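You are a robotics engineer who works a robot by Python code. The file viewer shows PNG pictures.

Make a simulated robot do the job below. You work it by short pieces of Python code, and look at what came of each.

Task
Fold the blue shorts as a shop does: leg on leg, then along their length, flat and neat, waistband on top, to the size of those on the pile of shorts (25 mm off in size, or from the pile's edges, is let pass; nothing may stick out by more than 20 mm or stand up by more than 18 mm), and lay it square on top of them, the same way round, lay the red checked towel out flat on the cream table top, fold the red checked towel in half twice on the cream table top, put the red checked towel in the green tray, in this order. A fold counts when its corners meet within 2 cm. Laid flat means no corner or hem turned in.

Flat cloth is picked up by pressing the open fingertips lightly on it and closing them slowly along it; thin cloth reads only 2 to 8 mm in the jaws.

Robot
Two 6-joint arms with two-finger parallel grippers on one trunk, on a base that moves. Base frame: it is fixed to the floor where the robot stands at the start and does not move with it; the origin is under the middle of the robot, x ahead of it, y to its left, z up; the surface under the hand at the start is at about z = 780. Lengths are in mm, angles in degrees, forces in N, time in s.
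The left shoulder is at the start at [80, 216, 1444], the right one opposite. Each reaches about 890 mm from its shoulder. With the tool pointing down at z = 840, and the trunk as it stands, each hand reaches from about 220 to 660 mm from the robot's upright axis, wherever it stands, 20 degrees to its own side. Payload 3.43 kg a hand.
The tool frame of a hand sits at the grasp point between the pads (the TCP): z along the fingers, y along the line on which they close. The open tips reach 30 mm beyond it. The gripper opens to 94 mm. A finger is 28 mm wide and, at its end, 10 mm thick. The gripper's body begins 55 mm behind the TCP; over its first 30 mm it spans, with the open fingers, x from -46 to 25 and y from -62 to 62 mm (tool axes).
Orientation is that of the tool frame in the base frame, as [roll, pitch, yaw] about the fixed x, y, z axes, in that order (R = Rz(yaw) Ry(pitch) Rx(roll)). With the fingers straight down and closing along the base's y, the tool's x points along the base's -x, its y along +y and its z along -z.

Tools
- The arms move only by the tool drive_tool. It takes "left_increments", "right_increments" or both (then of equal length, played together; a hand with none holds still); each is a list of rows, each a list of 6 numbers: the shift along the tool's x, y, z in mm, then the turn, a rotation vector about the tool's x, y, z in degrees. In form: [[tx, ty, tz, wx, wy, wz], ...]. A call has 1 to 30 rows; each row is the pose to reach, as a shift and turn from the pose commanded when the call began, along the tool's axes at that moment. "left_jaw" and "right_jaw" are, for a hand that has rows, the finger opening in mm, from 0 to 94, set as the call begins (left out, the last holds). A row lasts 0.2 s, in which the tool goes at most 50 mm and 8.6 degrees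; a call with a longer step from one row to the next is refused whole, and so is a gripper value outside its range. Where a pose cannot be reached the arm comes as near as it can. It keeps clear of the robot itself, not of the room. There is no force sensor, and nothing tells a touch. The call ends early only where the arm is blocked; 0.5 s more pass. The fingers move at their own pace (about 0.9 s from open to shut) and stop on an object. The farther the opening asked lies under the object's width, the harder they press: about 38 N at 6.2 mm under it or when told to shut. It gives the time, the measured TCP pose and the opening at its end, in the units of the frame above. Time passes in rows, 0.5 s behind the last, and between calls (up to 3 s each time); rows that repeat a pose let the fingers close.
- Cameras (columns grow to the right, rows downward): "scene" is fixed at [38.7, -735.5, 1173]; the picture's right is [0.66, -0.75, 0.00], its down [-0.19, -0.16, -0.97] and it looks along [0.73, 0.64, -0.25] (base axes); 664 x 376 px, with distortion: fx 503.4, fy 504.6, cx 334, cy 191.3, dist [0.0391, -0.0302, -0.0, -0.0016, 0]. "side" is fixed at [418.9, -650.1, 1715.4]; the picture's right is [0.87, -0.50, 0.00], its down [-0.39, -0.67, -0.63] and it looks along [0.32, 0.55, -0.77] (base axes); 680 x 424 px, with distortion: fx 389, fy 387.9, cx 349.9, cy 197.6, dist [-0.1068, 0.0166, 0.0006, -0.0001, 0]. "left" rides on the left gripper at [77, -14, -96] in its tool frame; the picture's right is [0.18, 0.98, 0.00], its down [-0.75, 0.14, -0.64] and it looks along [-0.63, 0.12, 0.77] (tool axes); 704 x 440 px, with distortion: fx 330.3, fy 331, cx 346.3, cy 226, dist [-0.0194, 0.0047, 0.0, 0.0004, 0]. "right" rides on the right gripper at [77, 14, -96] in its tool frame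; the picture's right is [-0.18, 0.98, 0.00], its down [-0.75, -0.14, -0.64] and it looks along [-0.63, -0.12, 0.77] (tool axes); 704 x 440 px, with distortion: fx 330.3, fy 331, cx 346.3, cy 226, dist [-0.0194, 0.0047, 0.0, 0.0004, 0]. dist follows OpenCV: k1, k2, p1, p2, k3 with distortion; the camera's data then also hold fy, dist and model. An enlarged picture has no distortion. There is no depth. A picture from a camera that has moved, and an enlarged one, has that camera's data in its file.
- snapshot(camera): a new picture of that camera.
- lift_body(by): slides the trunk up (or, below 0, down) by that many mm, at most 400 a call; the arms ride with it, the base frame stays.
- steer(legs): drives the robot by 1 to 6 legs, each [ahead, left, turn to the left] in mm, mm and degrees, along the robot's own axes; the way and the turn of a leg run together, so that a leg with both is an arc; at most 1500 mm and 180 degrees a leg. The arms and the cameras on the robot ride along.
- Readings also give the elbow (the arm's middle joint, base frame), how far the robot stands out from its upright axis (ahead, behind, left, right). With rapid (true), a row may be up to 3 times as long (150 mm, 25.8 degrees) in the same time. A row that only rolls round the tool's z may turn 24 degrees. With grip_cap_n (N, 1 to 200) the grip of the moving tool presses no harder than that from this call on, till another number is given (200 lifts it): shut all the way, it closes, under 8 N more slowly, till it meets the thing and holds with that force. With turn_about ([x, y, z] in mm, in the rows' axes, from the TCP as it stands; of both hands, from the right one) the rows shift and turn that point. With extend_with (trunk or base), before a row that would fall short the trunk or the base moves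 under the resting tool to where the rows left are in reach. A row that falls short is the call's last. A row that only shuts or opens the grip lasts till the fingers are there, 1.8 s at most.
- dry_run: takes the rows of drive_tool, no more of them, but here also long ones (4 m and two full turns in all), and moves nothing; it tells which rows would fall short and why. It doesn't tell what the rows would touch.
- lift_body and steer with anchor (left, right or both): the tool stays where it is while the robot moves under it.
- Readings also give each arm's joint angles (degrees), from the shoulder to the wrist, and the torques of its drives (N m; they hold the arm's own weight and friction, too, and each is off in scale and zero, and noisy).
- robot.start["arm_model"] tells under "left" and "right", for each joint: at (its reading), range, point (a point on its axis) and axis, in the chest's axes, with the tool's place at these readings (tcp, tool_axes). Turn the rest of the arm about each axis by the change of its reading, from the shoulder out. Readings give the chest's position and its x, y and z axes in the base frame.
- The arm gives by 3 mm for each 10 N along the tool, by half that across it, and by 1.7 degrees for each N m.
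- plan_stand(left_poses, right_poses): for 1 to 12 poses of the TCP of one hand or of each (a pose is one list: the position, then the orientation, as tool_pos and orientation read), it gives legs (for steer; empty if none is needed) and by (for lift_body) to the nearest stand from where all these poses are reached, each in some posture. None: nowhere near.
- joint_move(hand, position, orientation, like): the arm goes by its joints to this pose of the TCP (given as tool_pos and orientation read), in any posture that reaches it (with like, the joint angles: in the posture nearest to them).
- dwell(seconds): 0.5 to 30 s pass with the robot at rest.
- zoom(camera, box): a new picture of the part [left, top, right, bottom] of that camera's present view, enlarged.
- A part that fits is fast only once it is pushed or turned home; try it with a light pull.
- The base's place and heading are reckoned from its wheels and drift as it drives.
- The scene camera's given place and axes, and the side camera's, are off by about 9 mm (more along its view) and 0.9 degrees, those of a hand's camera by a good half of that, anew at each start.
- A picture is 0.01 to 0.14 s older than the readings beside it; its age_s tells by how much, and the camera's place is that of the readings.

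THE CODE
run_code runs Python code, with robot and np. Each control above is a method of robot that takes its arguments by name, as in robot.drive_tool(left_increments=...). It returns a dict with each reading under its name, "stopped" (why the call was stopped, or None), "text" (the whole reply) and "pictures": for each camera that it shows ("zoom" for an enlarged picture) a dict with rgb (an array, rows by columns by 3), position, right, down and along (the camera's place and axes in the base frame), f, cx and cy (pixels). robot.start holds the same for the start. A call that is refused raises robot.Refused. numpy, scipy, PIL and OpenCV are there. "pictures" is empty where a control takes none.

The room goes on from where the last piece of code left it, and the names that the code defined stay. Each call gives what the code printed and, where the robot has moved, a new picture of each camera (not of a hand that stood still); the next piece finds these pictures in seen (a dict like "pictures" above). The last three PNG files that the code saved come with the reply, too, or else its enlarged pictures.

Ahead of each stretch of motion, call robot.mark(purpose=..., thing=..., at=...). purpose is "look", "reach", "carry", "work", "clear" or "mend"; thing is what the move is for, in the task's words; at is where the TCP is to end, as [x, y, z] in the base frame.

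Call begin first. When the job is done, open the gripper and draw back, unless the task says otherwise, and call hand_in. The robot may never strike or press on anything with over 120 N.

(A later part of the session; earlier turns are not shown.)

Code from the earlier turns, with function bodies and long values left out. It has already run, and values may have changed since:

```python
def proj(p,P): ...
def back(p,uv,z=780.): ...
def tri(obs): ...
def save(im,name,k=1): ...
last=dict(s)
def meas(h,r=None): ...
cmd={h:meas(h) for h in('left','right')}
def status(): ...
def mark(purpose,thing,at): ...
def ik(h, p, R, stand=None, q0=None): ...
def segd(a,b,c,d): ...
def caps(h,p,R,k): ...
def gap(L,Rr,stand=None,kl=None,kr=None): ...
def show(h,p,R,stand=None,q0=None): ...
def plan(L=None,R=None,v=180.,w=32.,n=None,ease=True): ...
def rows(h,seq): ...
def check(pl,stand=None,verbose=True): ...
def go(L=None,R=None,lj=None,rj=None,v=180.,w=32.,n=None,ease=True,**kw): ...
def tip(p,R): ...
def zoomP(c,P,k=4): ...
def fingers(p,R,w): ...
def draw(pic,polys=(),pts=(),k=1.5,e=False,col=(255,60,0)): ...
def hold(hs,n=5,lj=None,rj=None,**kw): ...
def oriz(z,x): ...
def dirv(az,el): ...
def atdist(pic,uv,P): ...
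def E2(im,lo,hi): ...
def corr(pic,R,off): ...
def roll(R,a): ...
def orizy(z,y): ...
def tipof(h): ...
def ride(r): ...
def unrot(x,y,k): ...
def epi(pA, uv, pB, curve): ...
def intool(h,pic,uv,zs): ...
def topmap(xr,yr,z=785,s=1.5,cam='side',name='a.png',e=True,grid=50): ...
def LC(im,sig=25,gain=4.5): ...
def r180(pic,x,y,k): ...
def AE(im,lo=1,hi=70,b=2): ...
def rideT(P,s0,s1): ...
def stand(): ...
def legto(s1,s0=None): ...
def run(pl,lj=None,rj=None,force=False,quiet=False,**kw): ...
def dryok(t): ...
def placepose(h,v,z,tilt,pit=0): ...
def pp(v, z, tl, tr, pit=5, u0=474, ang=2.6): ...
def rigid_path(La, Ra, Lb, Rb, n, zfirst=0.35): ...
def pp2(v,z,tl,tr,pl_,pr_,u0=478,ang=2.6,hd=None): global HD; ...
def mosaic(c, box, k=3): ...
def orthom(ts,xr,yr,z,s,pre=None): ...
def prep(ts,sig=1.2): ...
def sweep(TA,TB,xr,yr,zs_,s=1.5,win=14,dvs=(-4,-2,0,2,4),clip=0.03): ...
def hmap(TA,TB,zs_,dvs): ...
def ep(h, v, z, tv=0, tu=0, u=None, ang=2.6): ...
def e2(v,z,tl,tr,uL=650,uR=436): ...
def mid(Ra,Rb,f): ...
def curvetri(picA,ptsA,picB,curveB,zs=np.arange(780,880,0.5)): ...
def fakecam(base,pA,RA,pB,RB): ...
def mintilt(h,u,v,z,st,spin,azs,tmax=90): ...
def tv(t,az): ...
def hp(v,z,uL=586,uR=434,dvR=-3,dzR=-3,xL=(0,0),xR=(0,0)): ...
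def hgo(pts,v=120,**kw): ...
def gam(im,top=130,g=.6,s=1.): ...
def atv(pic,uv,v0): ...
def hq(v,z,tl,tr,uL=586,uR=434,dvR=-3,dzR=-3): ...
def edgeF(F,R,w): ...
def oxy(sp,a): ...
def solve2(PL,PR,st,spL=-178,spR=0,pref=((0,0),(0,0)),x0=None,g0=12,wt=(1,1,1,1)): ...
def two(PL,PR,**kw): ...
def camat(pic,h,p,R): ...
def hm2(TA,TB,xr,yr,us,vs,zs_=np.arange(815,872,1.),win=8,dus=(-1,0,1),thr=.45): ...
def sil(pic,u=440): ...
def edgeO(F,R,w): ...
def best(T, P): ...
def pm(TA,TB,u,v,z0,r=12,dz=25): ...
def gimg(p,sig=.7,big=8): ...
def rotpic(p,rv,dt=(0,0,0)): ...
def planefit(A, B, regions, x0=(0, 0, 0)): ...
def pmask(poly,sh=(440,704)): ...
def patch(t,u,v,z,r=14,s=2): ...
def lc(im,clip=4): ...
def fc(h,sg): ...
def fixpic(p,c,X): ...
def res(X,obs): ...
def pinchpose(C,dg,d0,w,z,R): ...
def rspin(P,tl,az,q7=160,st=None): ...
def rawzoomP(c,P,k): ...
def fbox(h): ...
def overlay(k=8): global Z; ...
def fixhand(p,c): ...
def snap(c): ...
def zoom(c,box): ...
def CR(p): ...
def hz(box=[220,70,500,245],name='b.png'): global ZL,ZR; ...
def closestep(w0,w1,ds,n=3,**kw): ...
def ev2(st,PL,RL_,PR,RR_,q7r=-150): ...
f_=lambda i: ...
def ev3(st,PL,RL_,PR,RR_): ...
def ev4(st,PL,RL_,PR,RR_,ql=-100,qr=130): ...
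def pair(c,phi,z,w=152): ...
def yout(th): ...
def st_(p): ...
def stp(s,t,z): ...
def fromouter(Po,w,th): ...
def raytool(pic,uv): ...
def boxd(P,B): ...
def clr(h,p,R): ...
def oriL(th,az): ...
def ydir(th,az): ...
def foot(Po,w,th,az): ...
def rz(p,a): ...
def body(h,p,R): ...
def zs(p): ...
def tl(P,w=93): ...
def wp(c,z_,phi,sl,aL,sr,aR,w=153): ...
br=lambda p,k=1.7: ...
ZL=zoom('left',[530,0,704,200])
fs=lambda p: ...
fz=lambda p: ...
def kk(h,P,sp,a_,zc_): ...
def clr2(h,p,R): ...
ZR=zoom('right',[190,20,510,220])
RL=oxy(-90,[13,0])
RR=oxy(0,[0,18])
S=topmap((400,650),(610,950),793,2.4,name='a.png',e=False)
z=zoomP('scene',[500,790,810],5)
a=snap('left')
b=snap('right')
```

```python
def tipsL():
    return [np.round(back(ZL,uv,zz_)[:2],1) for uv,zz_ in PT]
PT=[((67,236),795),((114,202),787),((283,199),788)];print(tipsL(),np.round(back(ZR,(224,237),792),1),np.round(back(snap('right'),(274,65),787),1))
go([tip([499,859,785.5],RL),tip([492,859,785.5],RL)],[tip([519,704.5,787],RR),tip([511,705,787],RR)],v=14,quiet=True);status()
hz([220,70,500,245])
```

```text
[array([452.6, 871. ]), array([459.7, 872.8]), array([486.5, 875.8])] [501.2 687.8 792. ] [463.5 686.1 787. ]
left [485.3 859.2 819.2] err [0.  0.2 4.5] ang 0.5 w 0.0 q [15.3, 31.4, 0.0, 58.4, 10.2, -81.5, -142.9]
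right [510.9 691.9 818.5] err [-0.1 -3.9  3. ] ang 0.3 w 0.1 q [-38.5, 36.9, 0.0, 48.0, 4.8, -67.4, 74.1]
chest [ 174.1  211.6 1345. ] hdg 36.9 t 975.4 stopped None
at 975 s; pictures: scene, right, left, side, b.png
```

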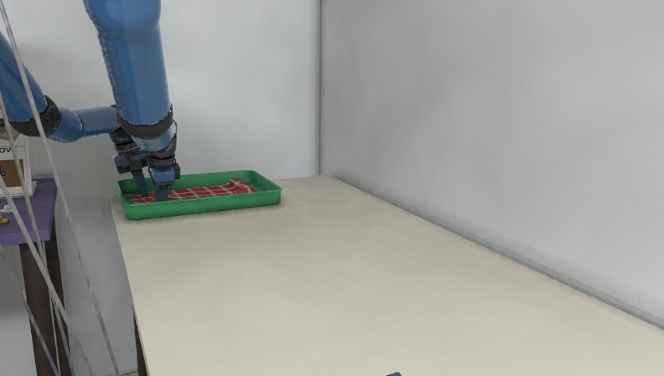

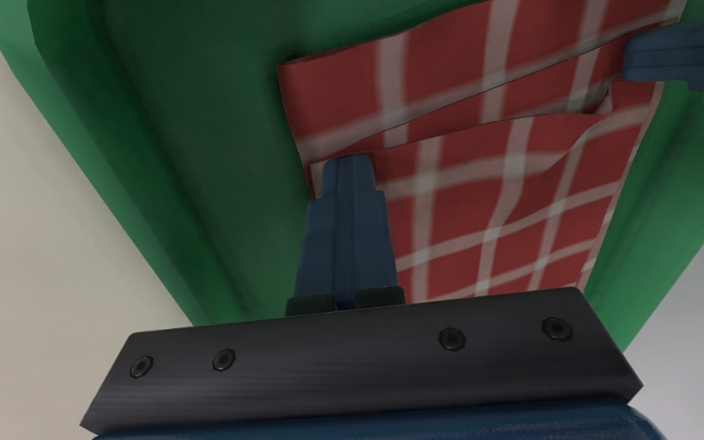

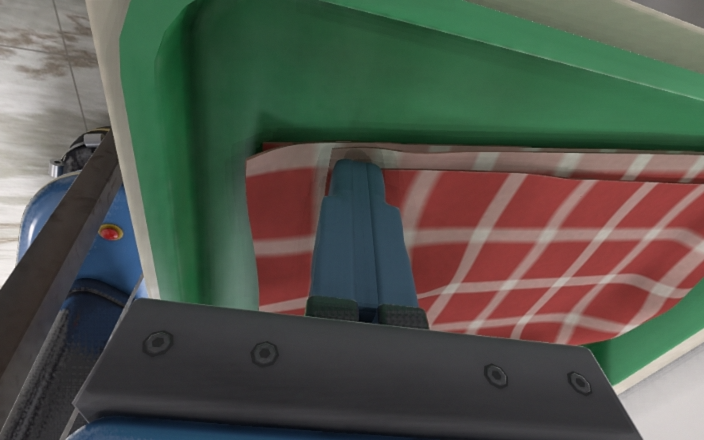

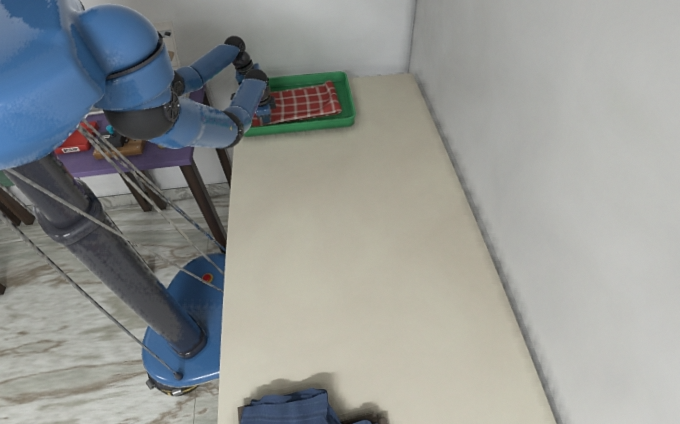

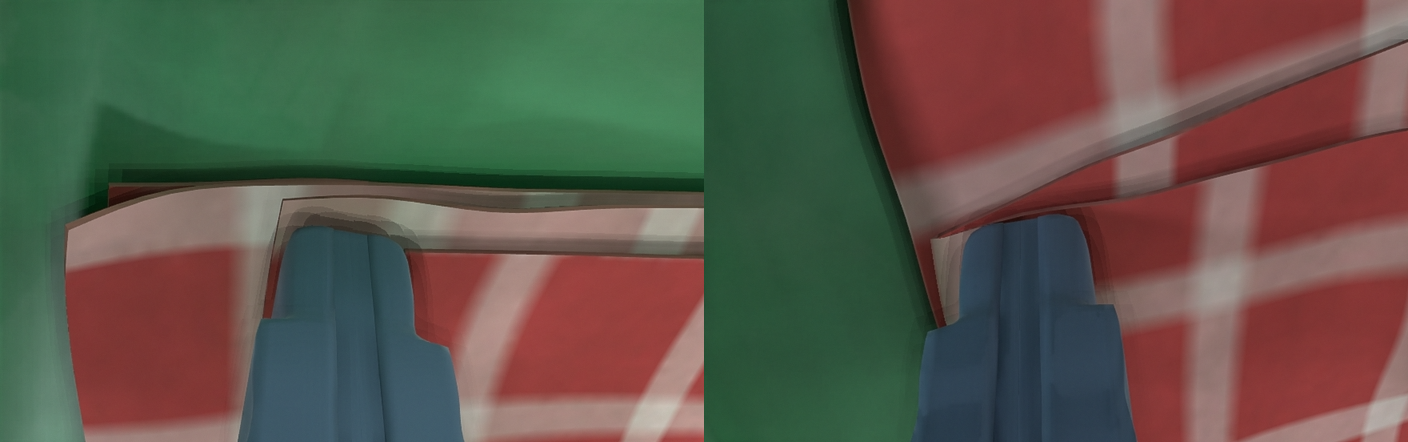

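```python
status()
b=snap('right');print('AB hem',[np.round(back(b,uv,787)[:2]) for uv in [(278,66),(385,35),(462,3)]],'C hem',[np.round(back(b,uv,790)[:2]) for uv in [(395,123),(490,83)]])
RP=oxy(0,[20,18])
R=[tip([510,705,803],RR),tip([484,742,810],oxy(0,[16,18])),tip([472,750,803],RP),tip([472,751,788.5],RP)]
L=[tip([492,859,788.2],RL)]*4
print(clr2('right',*R[-1]))
mark('mend','red checked towel: hold the lower plies and slide the upper ones even',R[-1][0])
go(L,R,v=55,w=28)
hz([200,40,520,240])
S=topmap((400,850),(610,950),790,1.8,name='a.png',e=False)
```

```text
left [485.3 859.2 819.2] err [0.  0.2 4.5] ang 0.5 w 0.0 q [15.3, 31.4, 0.0, 58.4, 10.2, -81.5, -142.9]
right [510.9 691.9 818.5] err [-0.1 -3.9  3. ] ang 0.3 w 0.1 q [-38.5, 36.9, 0.0, 48.0, 4.8, -67.4, 74.1]
chest [ 174.1  211.6 1345. ] hdg 36.9 t 975.4 stopped None
AB hem [array([455., 688.]), array([455., 728.]), array([452., 760.])] C hem [array([488., 728.]), array([483., 772.])]
rim 14 lowest 837
left rows 11 margin 29 (j7 row 0) Dmax 633 elbow zmin 1057 dq 1 q end [  15.   32.    0.   58.   10.  -82. -143.]
right rows 11 margin 21 (j4 row 9) Dmax 688 elbow zmin 1078 dq 8 q end [-51.  49.   0.  23. -23. -55.  98.]
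arm gap -25 row 8
Traceback (most recent call last):
  File "code493", line 8, in <module>
    go(L,R,v=55,w=28)
    ~~^^^^^^^^^^^^^^^
  File "code10", line 106, in go
    return run(plan(L,R,v,w,n,ease),lj,rj,**kw)
  File "code121", line 3, in run
    if not ok and not force: raise RuntimeError('plan fails check')
                             ^^^^^^^^^^^^^^^^^^^^^^^^^^^^^^^^^^^^^^
RuntimeError: plan fails check
at 975 s; pictures: none, as the robot has not moved
```

```python
status()
print(tipof('left'),tipof('right'))
```

```text
left [485.3 859.2 819.2] err [0.  0.2 4.5] ang 0.5 w 0.0 q [15.3, 31.4, 0.0, 58.4, 10.2, -81.5, -142.9]
right [510.9 691.9 818.5] err [-0.1 -3.9  3. ] ang 0.3 w 0.1 q [-38.5, 36.9, 0.0, 48.0, 4.8, -67.4, 74.1]
chest [ 174.1  211.6 1345. ] hdg 36.9 t 975.4 stopped None
[492.  859.  785.5] [511. 705. 787.]
at 975 s; pictures: none, as the robot has not moved
```

```python
PL=snap('left'); PR=snap('right')
print(type(PL), PL.keys() if isinstance(PL,dict) else None)
from PIL import Image
im=np.concatenate([br(PL,1.5) if not isinstance(br(PL,1.5),dict) else br(PL,1.5)['rgb'], br(PR,1.5)],axis=1)
save(im,'c.png')
topmap((380,860),(600,960),z=790,s=2,name='a.png',e=False)
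hz()
```

```text
<class 'dict'> dict_keys(['position', 'right', 'down', 'along', 'f', 'cx', 'cy', 'fy', 'dist', 'model', 'age_s', 'rgb'])
at 975 s; pictures: c.png, a.png, b.png
```

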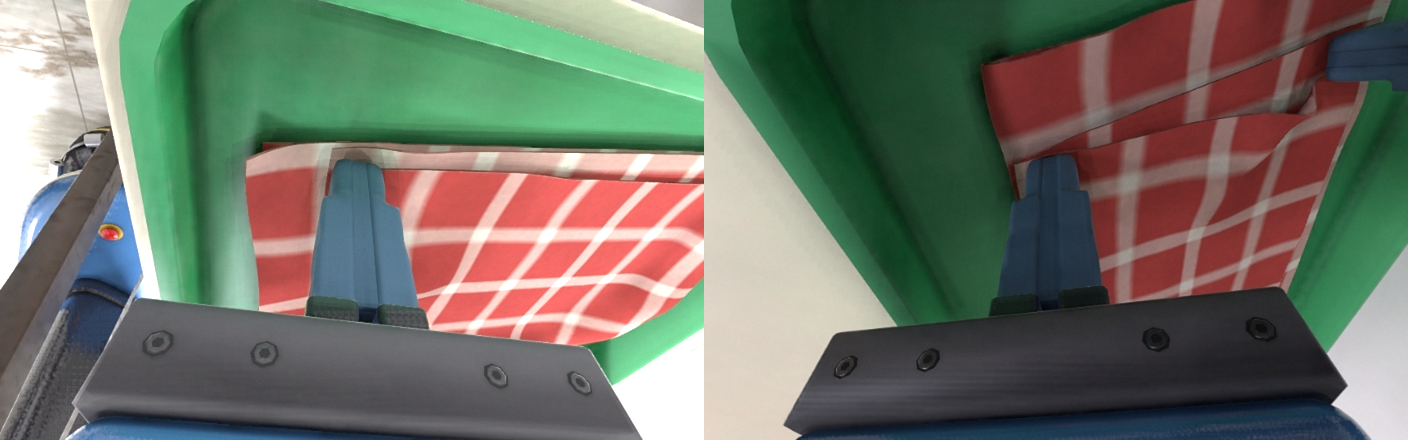

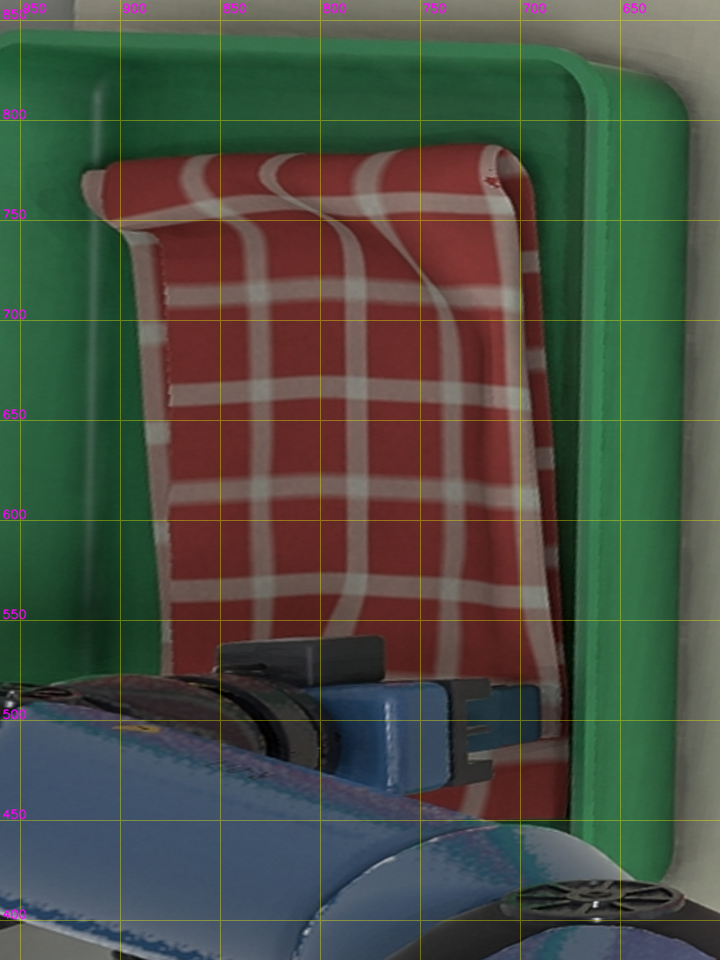

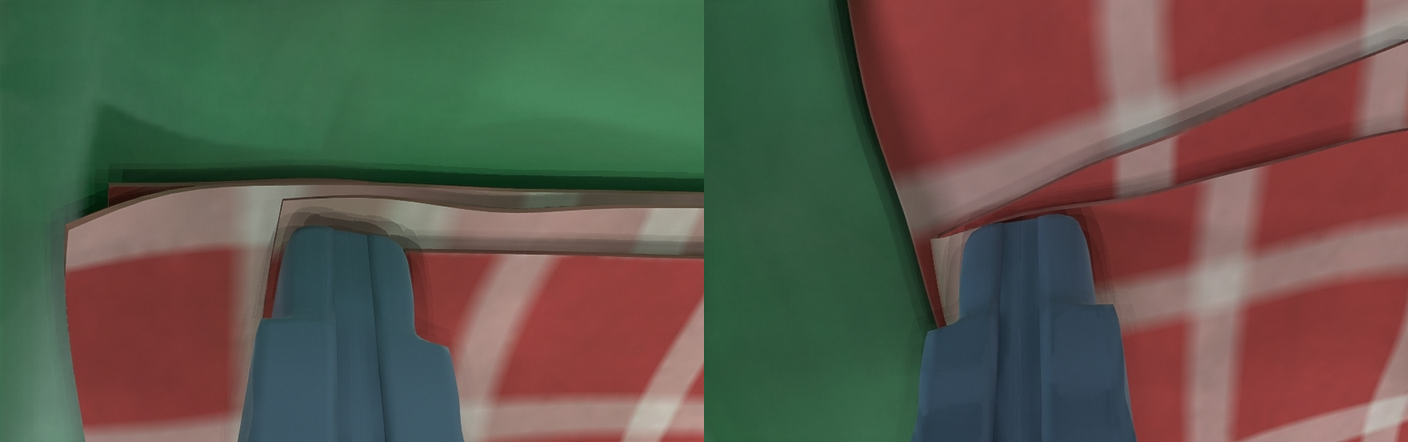

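```python
import time
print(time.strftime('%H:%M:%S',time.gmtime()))
print(stand())
for tv in [0,5,10]:
    for (c,tu) in [((473,857,786),3),((461,857,786),7)]:
        R=oxy(-90,[tu,tv]); print('L',tv,c,end=' '); show('left',tip(np.array(c,float),R),R)
for tv in [0,5,10,18]:
    for (c,tu) in [((481,702,786),4),((466,702,786),10)]:
        R=oxy(90,[tu,tv]); print('R',tv,c,end=' '); show('right',tip(np.array(c,float),R),R)
print(tip(np.array([473,857,786.]),oxy(-90,[3,0])))
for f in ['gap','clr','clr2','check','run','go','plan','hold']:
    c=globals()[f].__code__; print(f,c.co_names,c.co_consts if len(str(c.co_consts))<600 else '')
```

```text
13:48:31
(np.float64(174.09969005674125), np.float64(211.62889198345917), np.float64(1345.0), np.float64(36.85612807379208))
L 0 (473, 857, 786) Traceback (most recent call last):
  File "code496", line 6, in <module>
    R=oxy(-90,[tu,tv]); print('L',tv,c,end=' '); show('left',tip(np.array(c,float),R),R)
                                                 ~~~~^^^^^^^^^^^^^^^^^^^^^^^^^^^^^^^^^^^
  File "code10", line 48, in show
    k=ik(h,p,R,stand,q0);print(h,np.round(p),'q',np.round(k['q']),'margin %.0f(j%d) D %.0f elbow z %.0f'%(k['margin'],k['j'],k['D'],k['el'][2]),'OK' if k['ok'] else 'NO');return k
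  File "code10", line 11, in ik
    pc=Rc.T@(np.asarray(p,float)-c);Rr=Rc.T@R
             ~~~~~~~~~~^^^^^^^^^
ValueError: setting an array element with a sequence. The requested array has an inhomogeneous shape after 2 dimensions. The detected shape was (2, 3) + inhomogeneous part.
at 975 s; pictures: none, as the robot has not moved
```

```python
for tv in [0,5,10]:
    for (c,tu) in [((473,857,786),3),((461,857,786),7)]:
        R=oxy(-90,[tu,tv]); print('L',tv,c,end=' '); show('left',*tip(np.array(c,float),R))
for tv in [0,5,10,18]:
    for (c,tu) in [((481,702,786),4),((466,702,786),10)]:
        R=oxy(90,[tu,tv]); print('R',tv,c,end=' '); show('right',*tip(np.array(c,float),R))
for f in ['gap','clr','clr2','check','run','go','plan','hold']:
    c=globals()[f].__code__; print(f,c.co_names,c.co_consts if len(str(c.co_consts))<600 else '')
for tvl in [0,5]:
  for tvr in [5,10,18]:
    print(tvl,tvr,gap(tip(np.array([473,857,786.]),oxy(-90,[3,tvl])),tip(np.array([481,702,786.]),oxy(90,[4,tvr]))),gap(tip(np.array([461,857,786.]),oxy(-90,[7,tvl])),tip(np.array([466,702,786.]),oxy(90,[10,tvr]))))
print('now',gap(cmd['left'],cmd['right']))
```

```text
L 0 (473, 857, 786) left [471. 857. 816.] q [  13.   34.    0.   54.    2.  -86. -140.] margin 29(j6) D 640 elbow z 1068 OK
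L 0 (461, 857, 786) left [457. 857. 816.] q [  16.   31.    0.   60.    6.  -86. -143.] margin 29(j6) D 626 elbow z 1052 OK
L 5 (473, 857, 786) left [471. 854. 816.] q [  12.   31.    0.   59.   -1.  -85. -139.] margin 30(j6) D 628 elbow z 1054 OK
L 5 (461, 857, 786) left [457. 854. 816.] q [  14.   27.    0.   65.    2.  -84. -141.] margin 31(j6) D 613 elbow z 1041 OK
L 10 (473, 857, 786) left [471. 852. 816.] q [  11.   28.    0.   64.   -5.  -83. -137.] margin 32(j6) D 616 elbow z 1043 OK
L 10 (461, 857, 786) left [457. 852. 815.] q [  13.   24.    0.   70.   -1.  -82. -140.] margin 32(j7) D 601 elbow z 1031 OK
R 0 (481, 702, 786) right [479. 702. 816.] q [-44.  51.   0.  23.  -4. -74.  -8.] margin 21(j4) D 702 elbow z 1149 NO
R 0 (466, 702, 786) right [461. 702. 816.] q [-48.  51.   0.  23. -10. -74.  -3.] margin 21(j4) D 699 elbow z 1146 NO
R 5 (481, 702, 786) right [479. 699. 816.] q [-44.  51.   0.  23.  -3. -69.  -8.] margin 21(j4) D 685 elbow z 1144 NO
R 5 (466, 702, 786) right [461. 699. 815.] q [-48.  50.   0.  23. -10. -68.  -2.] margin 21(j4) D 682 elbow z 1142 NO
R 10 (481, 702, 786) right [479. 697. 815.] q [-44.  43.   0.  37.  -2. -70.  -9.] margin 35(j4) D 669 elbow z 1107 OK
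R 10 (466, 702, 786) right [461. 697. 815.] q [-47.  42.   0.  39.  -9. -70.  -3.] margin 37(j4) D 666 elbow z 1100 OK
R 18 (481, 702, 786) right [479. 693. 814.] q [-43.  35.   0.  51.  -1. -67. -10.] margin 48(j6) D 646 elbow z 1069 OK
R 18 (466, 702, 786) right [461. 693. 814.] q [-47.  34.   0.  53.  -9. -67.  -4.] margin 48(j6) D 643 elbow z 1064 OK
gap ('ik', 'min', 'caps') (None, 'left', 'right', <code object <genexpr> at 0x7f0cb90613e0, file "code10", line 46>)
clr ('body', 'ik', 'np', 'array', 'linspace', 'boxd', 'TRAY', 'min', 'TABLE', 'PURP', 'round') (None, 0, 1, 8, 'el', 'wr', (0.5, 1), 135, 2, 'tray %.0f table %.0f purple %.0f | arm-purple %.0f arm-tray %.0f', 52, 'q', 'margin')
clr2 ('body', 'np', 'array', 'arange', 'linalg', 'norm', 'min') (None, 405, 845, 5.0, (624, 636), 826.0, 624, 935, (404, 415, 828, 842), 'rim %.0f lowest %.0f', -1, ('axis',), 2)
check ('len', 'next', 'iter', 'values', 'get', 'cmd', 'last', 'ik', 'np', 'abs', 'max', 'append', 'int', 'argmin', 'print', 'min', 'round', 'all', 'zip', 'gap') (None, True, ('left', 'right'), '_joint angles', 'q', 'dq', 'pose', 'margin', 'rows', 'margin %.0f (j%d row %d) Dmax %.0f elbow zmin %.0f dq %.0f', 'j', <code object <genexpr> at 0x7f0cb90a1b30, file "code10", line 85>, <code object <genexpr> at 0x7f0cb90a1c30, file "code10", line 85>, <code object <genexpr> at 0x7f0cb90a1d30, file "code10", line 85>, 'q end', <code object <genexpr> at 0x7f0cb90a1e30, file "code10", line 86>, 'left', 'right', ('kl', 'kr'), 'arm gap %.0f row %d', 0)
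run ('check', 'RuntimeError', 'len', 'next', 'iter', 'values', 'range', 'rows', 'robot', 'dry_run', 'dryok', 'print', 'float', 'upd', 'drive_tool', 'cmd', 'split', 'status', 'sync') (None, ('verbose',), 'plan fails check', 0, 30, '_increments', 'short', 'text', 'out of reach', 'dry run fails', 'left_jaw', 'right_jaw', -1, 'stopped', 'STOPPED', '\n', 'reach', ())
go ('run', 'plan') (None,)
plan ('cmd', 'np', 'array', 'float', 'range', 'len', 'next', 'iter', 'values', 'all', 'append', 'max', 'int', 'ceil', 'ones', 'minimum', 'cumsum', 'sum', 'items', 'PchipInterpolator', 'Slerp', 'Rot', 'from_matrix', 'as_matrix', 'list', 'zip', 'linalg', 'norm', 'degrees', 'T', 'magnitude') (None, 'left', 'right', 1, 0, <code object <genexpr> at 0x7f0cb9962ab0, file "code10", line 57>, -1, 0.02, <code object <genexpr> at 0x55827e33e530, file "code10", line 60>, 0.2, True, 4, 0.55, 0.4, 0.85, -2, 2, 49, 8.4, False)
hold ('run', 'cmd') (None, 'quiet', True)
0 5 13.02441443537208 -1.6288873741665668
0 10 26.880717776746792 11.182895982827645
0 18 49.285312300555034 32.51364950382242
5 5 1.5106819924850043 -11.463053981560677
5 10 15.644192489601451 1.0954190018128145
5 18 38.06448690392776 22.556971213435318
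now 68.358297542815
at 975 s; pictures: none, as the robot has not moved
```

```python
A=np.array
RL=oxy(-90,[3,0]); RR=oxy(90,[4.4,14])
mark('mend','red checked towel',tip(A([473,857,796.]),RL)[0])
print(clr2('left',*tip(A([473,857,786.]),RL)),clr2('right',*tip(A([481,710,788.]),RR)),clr2('left',*tip(A([461,857,786.]),oxy(-90,[7,0]))),clr2('right',*tip(A([466,710,788.]),oxy(90,[10,14]))))
go(L=[tip(A([492,859,800.]),oxy(-90,[12,0]))],R=[tip(A([511,705,802.]),oxy(4,[0,18]))],n=2,quiet=True)
go(L=[tip(A([482,858,803.]),oxy(-90,[7,0])),tip(A([473,857,797.]),RL)],R=[tip(A([496,707,806.]),oxy(47,[2,16])),tip(A([481,710,800.]),RR)],lj=30,rj=38,w=38)
hz()
PL=snap('left'); PR=snap('right')
save(np.concatenate([br(PL,1.4),br(PR,1.6)],axis=1),'c.png')
```

```text
rim 42 lowest 868 rim 34 lowest 859 rim 38 lowest 863 rim 29 lowest 853
left rows 13 margin 26 (j6 row 11) Dmax 634 elbow zmin 1058 dq 1 q end [  13.   34.    0.   57.    2.  -89. -140.]
right rows 13 margin 43 (j6 row 7) Dmax 656 elbow zmin 1079 dq 7 q end [-44.  40.   0.  46.  -2. -71.  -9.]
arm gap 30 row 12
left [469.9 857.2 827.9] err [-1.5  0.2  0.9] ang 0.2 w 30.0 q [13.5, 33.5, 0.0, 57.6, 2.2, -88.9, -140.3]
right [477.3 701.2 830.5] err [-1.4 -1.6  1.5] ang 0.3 w 37.9 q [-43.6, 38.8, 0.0, 47.4, -1.8, -71.7, -9.4]
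chest [ 175.   212.7 1345.8] hdg 36.9 t 979.5 stopped None
at 979 s; pictures: scene, right, left, side, b.png, c.png
```

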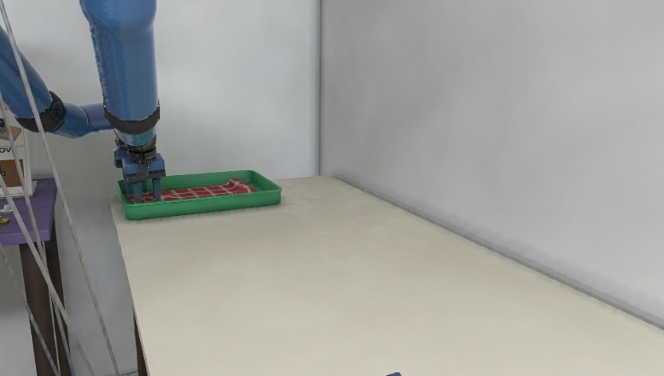

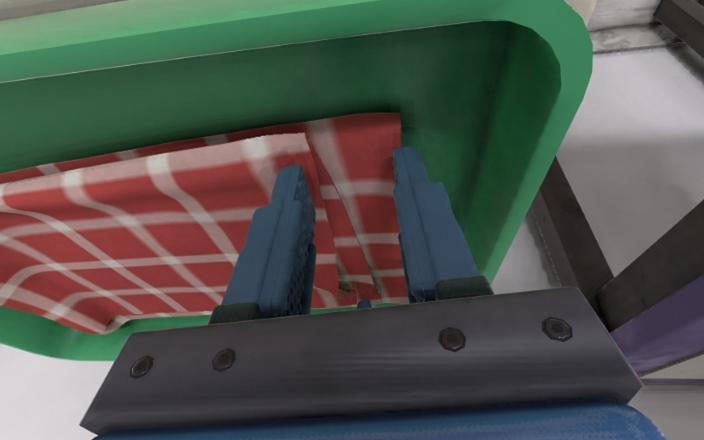

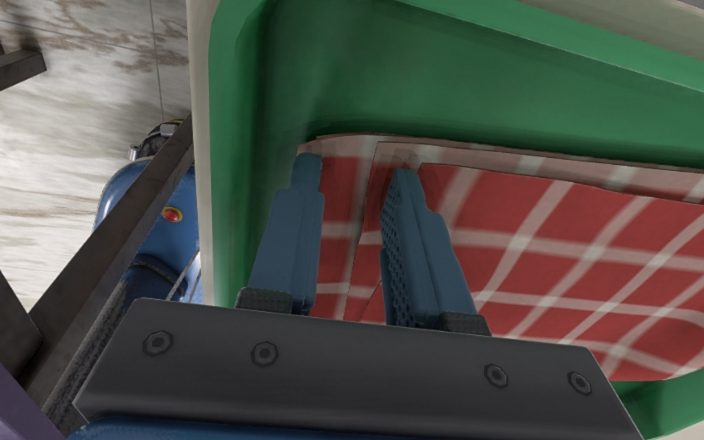

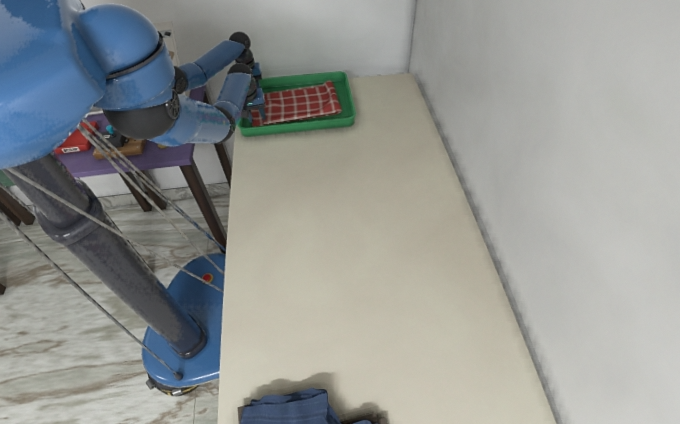

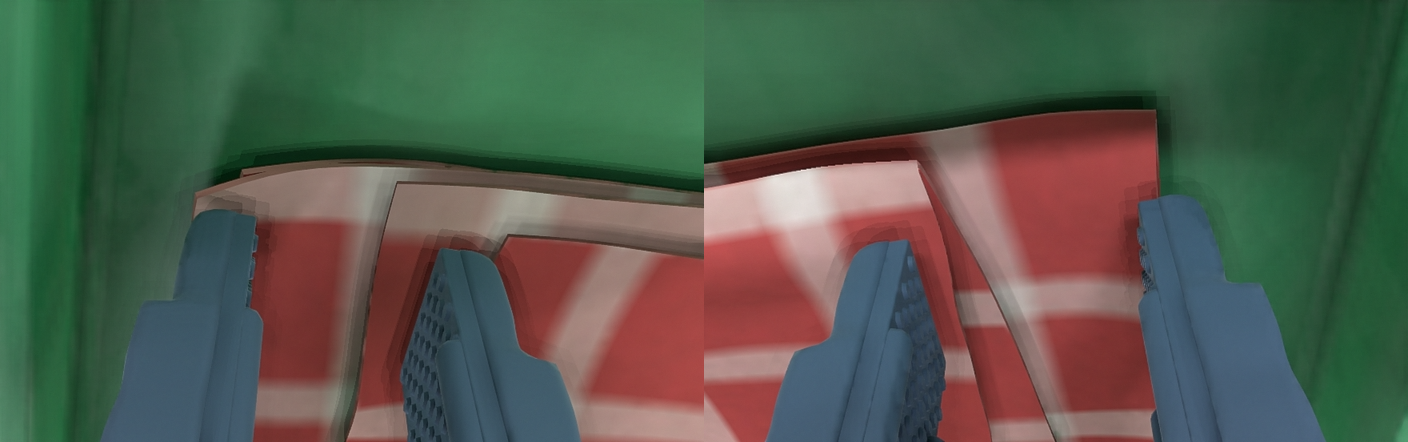

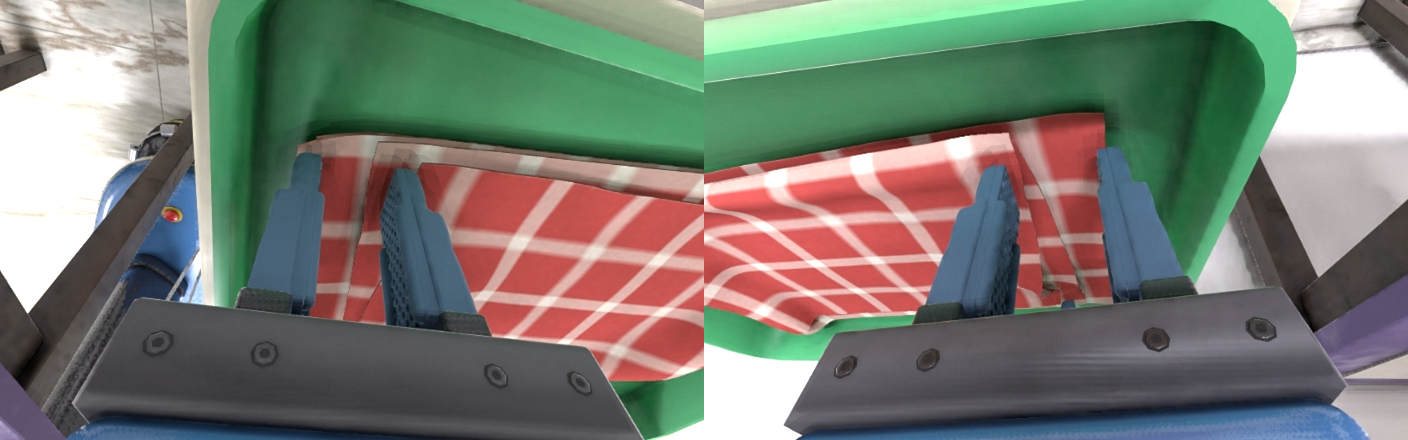

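```python
def bl(x,y,z): return np.round(back(ZL,(x,y),z),1)
def bR(x,y,z): return np.round(back(ZR,(x-704,y),z),1)
print('A tip',bl(195,191,787),'B tip',bl(243,170,784),'C tip',bl(397,182,787),'D tip',bl(507,235,788),'C hem',bl(360,350,787),bl(346,438,787))
print('AB nose',bR(1157,110,785),'AB hem',bR(1158,195,784),bR(1152,420,784),'CD nose',bR(918,162,788),'C hem',bR(975,260,786),bR(1055,438,786),'D hem',bR(950,280,790),bR(992,438,790))
def fingers(h,w):
    p,R=meas(h)[:2]
    return [np.round(p+R@A([0,s*(w/2+d),30]),1) for s in (1,-1) for d in (0,10)]
print(fingers('left',30)); print(fingers('right',38))
for h,Z,w in (('left',ZL,30),('right',ZR,38)):
    p,R=meas(h)[:2]
    print([np.round(proj(Z,p+R@A([14,s*(w/2+d),30]))) for s in (1,-1) for d in (0,10)])
```

```text
A tip [445.1 867.4 787. ] B tip [453.  871.3 784. ] C tip [479.9 874.8 787. ] D tip [502.4 868.2 788. ] C hem [481.5 837.5 787. ] [483.8 812.8 787. ]
AB nose [455.3 686.5 785. ] AB hem [456.1 705.7 784. ] [461.6 781.  784. ] CD nose [496.7 688.1 788. ] C hem [493.  714.9 786. ] [487.3 782.9 786. ] D hem [498.  715.7 790. ] [502.3 774.4 790. ]
[array([486.5, 857.3, 798.8]), array([496.5, 857.3, 799.3]), array([456.6, 857.3, 797.1]), array([446.6, 857.3, 796.6])]
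[array([460.5, 708.6, 800.1]), array([450.5, 708.6, 799.4]), array([498.4, 708.4, 802.9]), array([508.4, 708.3, 803.6])]
[array([439., 238.]), array([495., 248.]), array([263., 208.]), array([203., 198.])]
[array([428., 201.]), array([488., 190.]), array([208., 238.]), array([152., 247.])]
at 979 s; pictures: none, as the robot has not moved
```

```python
mark('mend','red checked towel',tip(A([474,857,786.5]),RL)[0])
go(L=[tip(A([474.5,857,786.5]),RL)],R=[tip(A([484,709,788.5]),RR)],n=4)
hz()
print(fingers('left',30)); print(fingers('right',38))
```

```text
left rows 4 margin 27 (j6 row 0) Dmax 640 elbow zmin 1066 dq 1 q end [  13.   34.    0.   54.    2.  -86. -140.]
right rows 4 margin 40 (j4 row 3) Dmax 661 elbow zmin 1091 dq 2 q end [-43.  40.   0.  42.  -2. -68.  -9.]
arm gap 30 row 0
left [471.3 857.4 818.8] err [-1.6  0.4  2.3] ang 0.2 w 30.0 q [13.4, 34.0, 0.0, 54.9, 2.2, -86.7, -140.3]
right [479.6 700.5 820.7] err [-2.1 -1.3  3.2] ang 0.4 w 37.9 q [-43.3, 39.3, 0.0, 44.6, -1.7, -69.3, -9.5]
chest [ 175.3  212.3 1346.9] hdg 36.9 t 980.5 stopped None
[array([488. , 857.5, 789.7]), array([498. , 857.5, 790.2]), array([458. , 857.4, 788. ]), array([448. , 857.4, 787.5])]
[array([462.8, 708. , 790.3]), array([452.8, 708.1, 789.6]), array([500.7, 707.7, 793. ]), array([510.7, 707.6, 793.8])]
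at 981 s; pictures: scene, right, left, side, b.png
```

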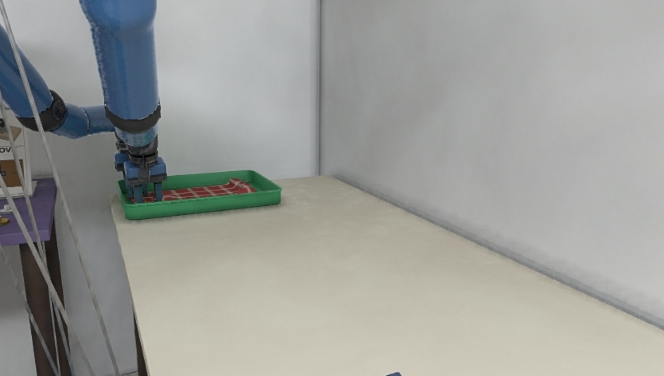

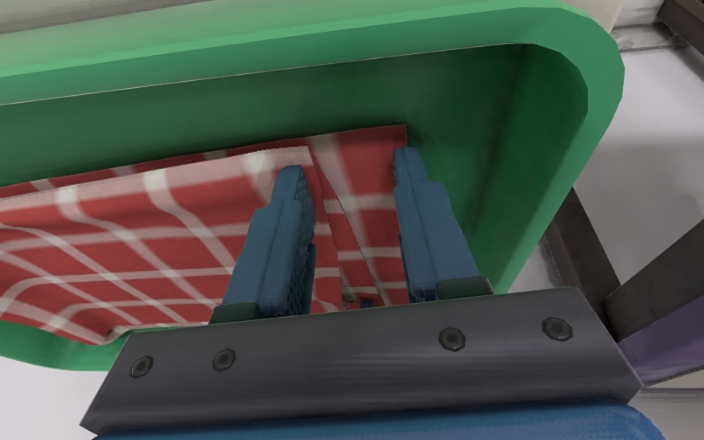

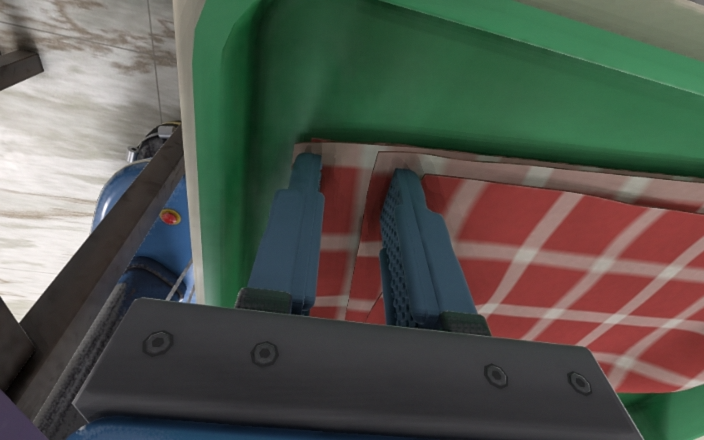

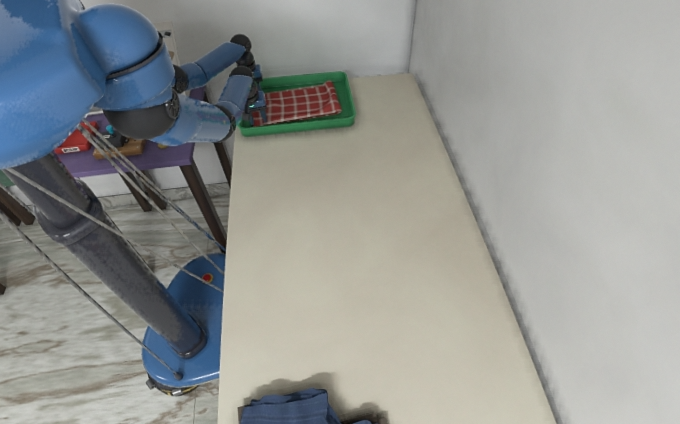

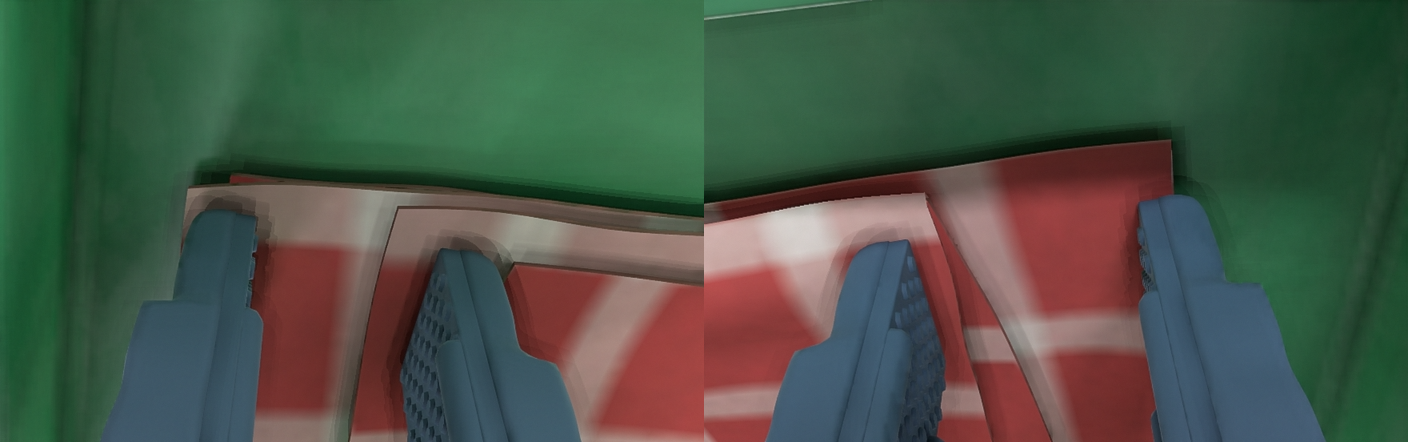

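```python
go(L=[tip(A([475.5,857,785.5]),RL)],R=[tip(A([485.5,709,787.5]),RR)],n=2)
hz([280,110,460,222])
print(fingers('left',30)); print(fingers('right',38))
```

```text
left rows 2 margin 29 (j6 row 0) Dmax 642 elbow zmin 1070 dq 2 q end [  13.   35.    0.   53.    2.  -86. -140.]
right rows 2 margin 39 (j4 row 1) Dmax 663 elbow zmin 1096 dq 3 q end [-43.  41.   0.  41.  -2. -67.  -9.]
arm gap 34 row 0
left [472.7 857.6 817.2] err [-1.2  0.6  1.7] ang 0.3 w 30.0 q [13.3, 34.1, 0.0, 54.6, 2.2, -86.6, -140.2]
right [481.  700.  820.6] err [-2.2 -1.8  4.1] ang 0.5 w 38.3 q [-43.2, 39.4, 0.0, 44.3, -1.6, -69.1, -9.6]
chest [ 175.1  211.9 1346.9] hdg 36.9 t 981.1 stopped None
[array([489.4, 857.8, 788.1]), array([499.4, 857.8, 788.6]), array([459.4, 857.7, 786.4]), array([449.5, 857.7, 785.9])]
[array([464.1, 707.5, 790.3]), array([454.1, 707.6, 789.6]), array([502. , 707.2, 792.9]), array([512. , 707.1, 793.5])]
at 981 s; pictures: scene, side, b.png
```

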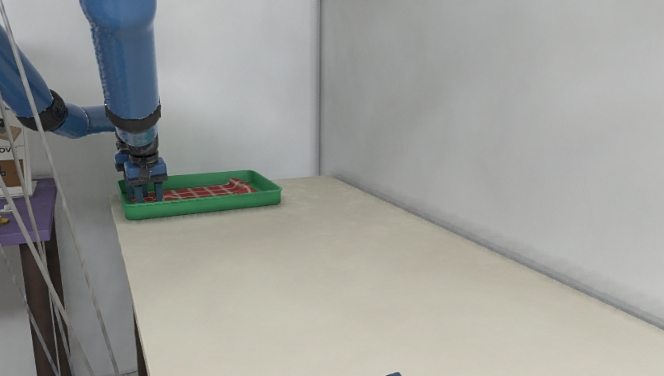

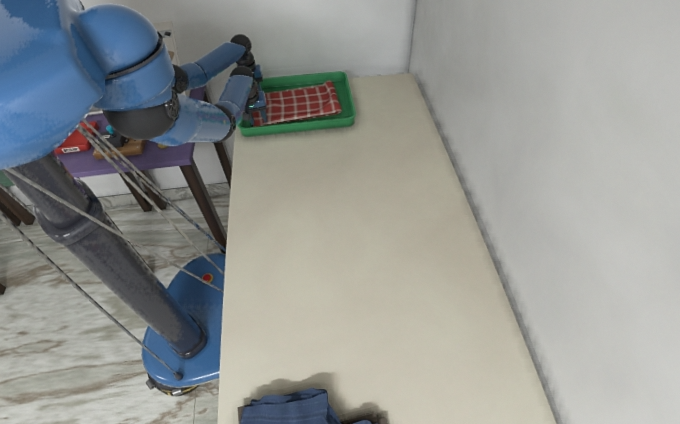

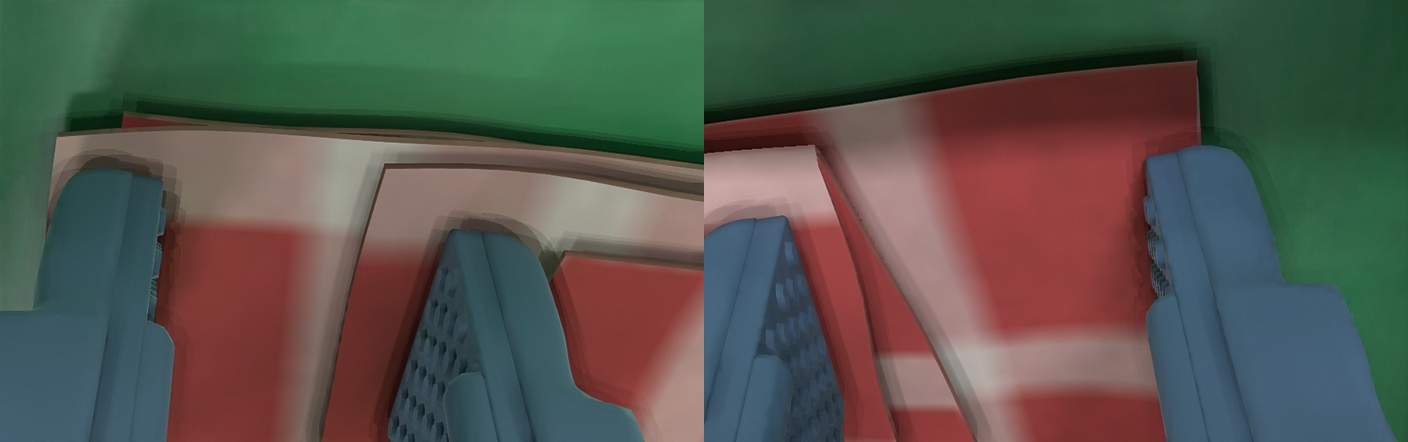

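```python
def pinpose(h,w,uo,zo,v,dl,tv):
    t=np.arcsin(dl/(w+10)); c=A([uo+(w/2+10)*np.cos(t),v,zo+(w/2+10)*np.sin(t)])
    return tip(c,oxy(-90 if h=='left' else 90,[np.degrees(t),tv]))
PLp=dict(uo=450.5,zo=783.6,v=857,dl=1.6,tv=0); PRp=dict(uo=456.6,zo=785.9,v=709,dl=3.2,tv=14)
def step(wl,wr):
    go(L=[pinpose('left',wl,**PLp)],R=[pinpose('right',wr,**PRp)],lj=wl,rj=wr,n=1,quiet=True)
mark('mend','red checked towel',pinpose('left',22,**PLp)[0])
go(L=[pinpose('left',30,**PLp)],R=[pinpose('right',38,**PRp)],n=1,quiet=True)
step(26,34); step(22,30)
status()
hz()
print(fingers('left',22)); print(fingers('right',30))
```

```text
left [469.3 856.8 816.9] err [-0.7 -0.2  2.3] ang 0.5 w 22.2 q [13.7, 33.7, 0.0, 55.3, 2.3, -86.8, -140.7]
right [477.2 698.8 819.1] err [-2.  -2.9  2.2] ang 0.3 w 27.0 q [-43.6, 39.4, 0.0, 44.4, -2.0, -69.4, -9.0]
chest [ 173.8  211.7 1346. ] hdg 36.9 t 983.9 stopped None
[array([482. , 856.9, 787.6]), array([492. , 856.9, 788.2]), array([460.1, 856.9, 786.3]), array([450.1, 856.9, 785.7])]
[array([464.4, 706.2, 789. ]), array([454.5, 706.3, 788.2]), array([494.4, 705.9, 791.2]), array([504.3, 705.8, 791.9])]
at 984 s; pictures: scene, right, left, side, b.png
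```

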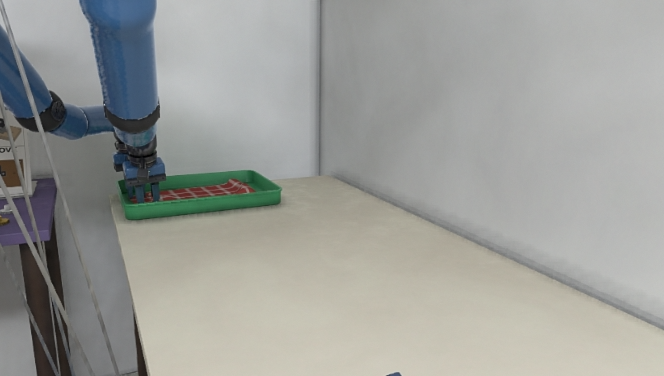

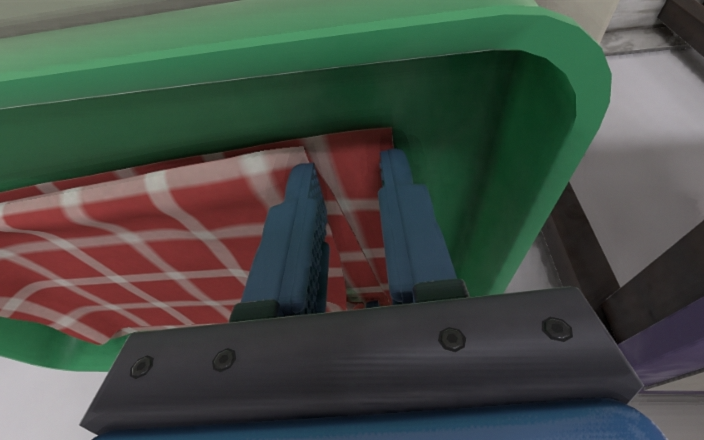

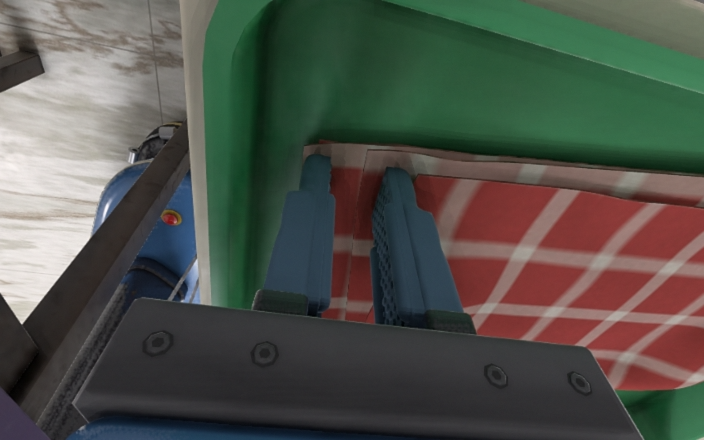

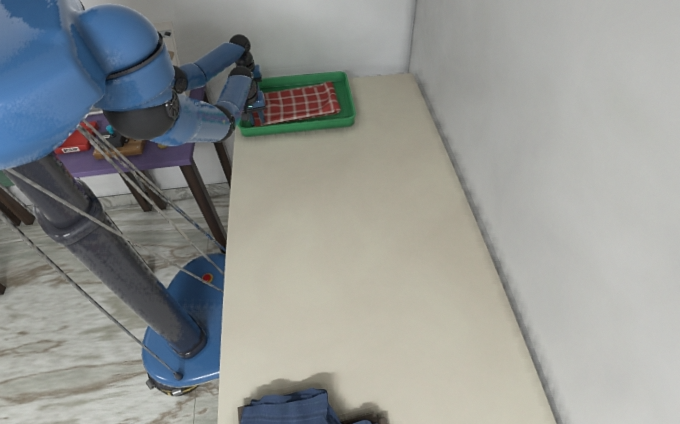

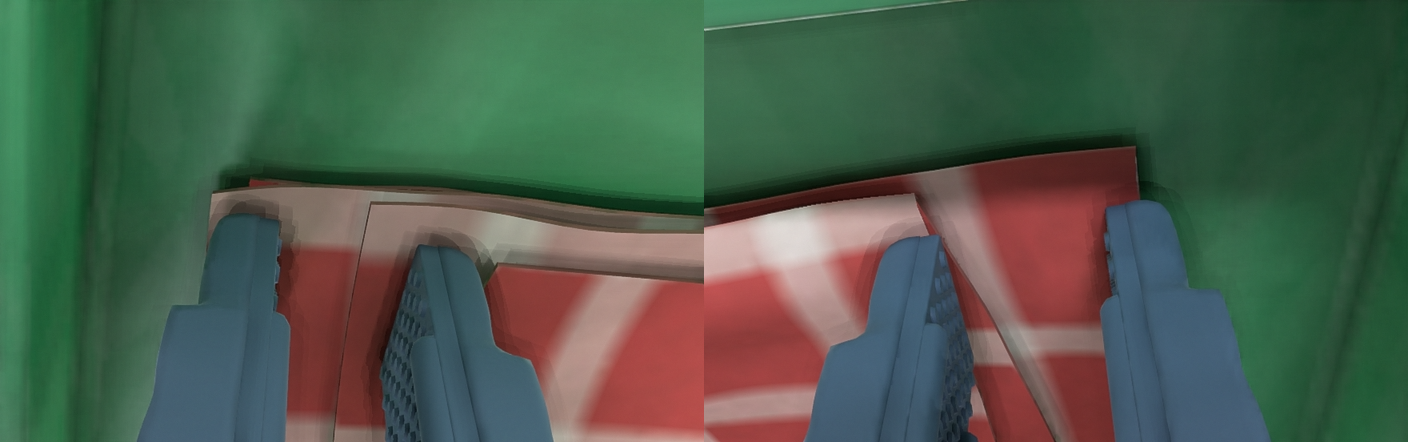

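```python
print('A tip',bl(212,193,786),'B tip',bl(250,180,784),'C tip',bl(371,204,787),'D tip',bl(497,264,789),'C hem',bl(334,438,787))
print('AB nose',bR(1136,146,785),'CD nose',bR(916,195,789),'C hem',bR(985,290,786),bR(1056,438,786),'D hem',bR(992,438,790),'stripe',bR(940,172,785))
hz([280,110,460,222])
```

```text
A tip [447.1 871.9 786. ] B tip [453.  874.2 784. ] C tip [473.1 874.6 787. ] D tip [496.9 867.9 789. ] C hem [477.6 821.6 787. ]
AB nose [459.7 682.7 785. ] CD nose [495.4 683.3 789. ] C hem [490.2 710.2 786. ] [485.  763.4 786. ] D hem [498.7 755.1 790. ] stripe [491.5 682.6 785. ]
at 984 s; pictures: b.png
```

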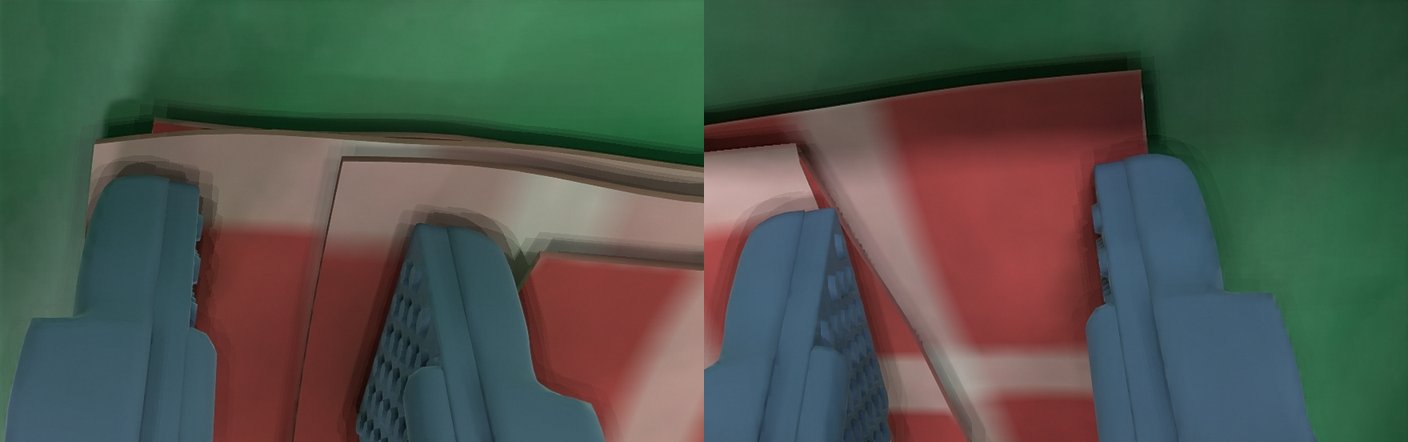

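```python
PRp.update(dl=2.0,zo=785.9,uo=458)
go(L=[pinpose('left',22,**PLp)],R=[pinpose('right',27,**PRp)],n=1,quiet=True)
step(18,23); step(14,19)
status()
hz([280,110,460,222])
print(fingers('left',14)); print(fingers('right',19))
```

```text
left [465.2 856.4 817.3] err [-0.3 -0.6  2.6] ang 0.3 w 13.5 q [14.2, 32.6, 0.0, 57.0, 3.0, -87.0, -141.2]
right [473.8 699.3 819.2] err [-1.6 -2.4  2.9] ang 0.5 w 17.1 q [-43.6, 39.3, 0.0, 44.5, -1.0, -69.4, -9.6]
chest [ 173.9  212.  1345.9] hdg 36.9 t 987.0 stopped None
[array([474.2, 856.5, 787.9]), array([484.2, 856.5, 788.6]), array([460.3, 856.5, 786.9]), array([450.3, 856.5, 786.2])]
[array([466.1, 706.6, 789.6]), array([456.2, 706.6, 788.9]), array([485.1, 706.5, 790.7]), array([495.1, 706.5, 791.3])]
at 987 s; pictures: scene, right, left, side, b.png
```

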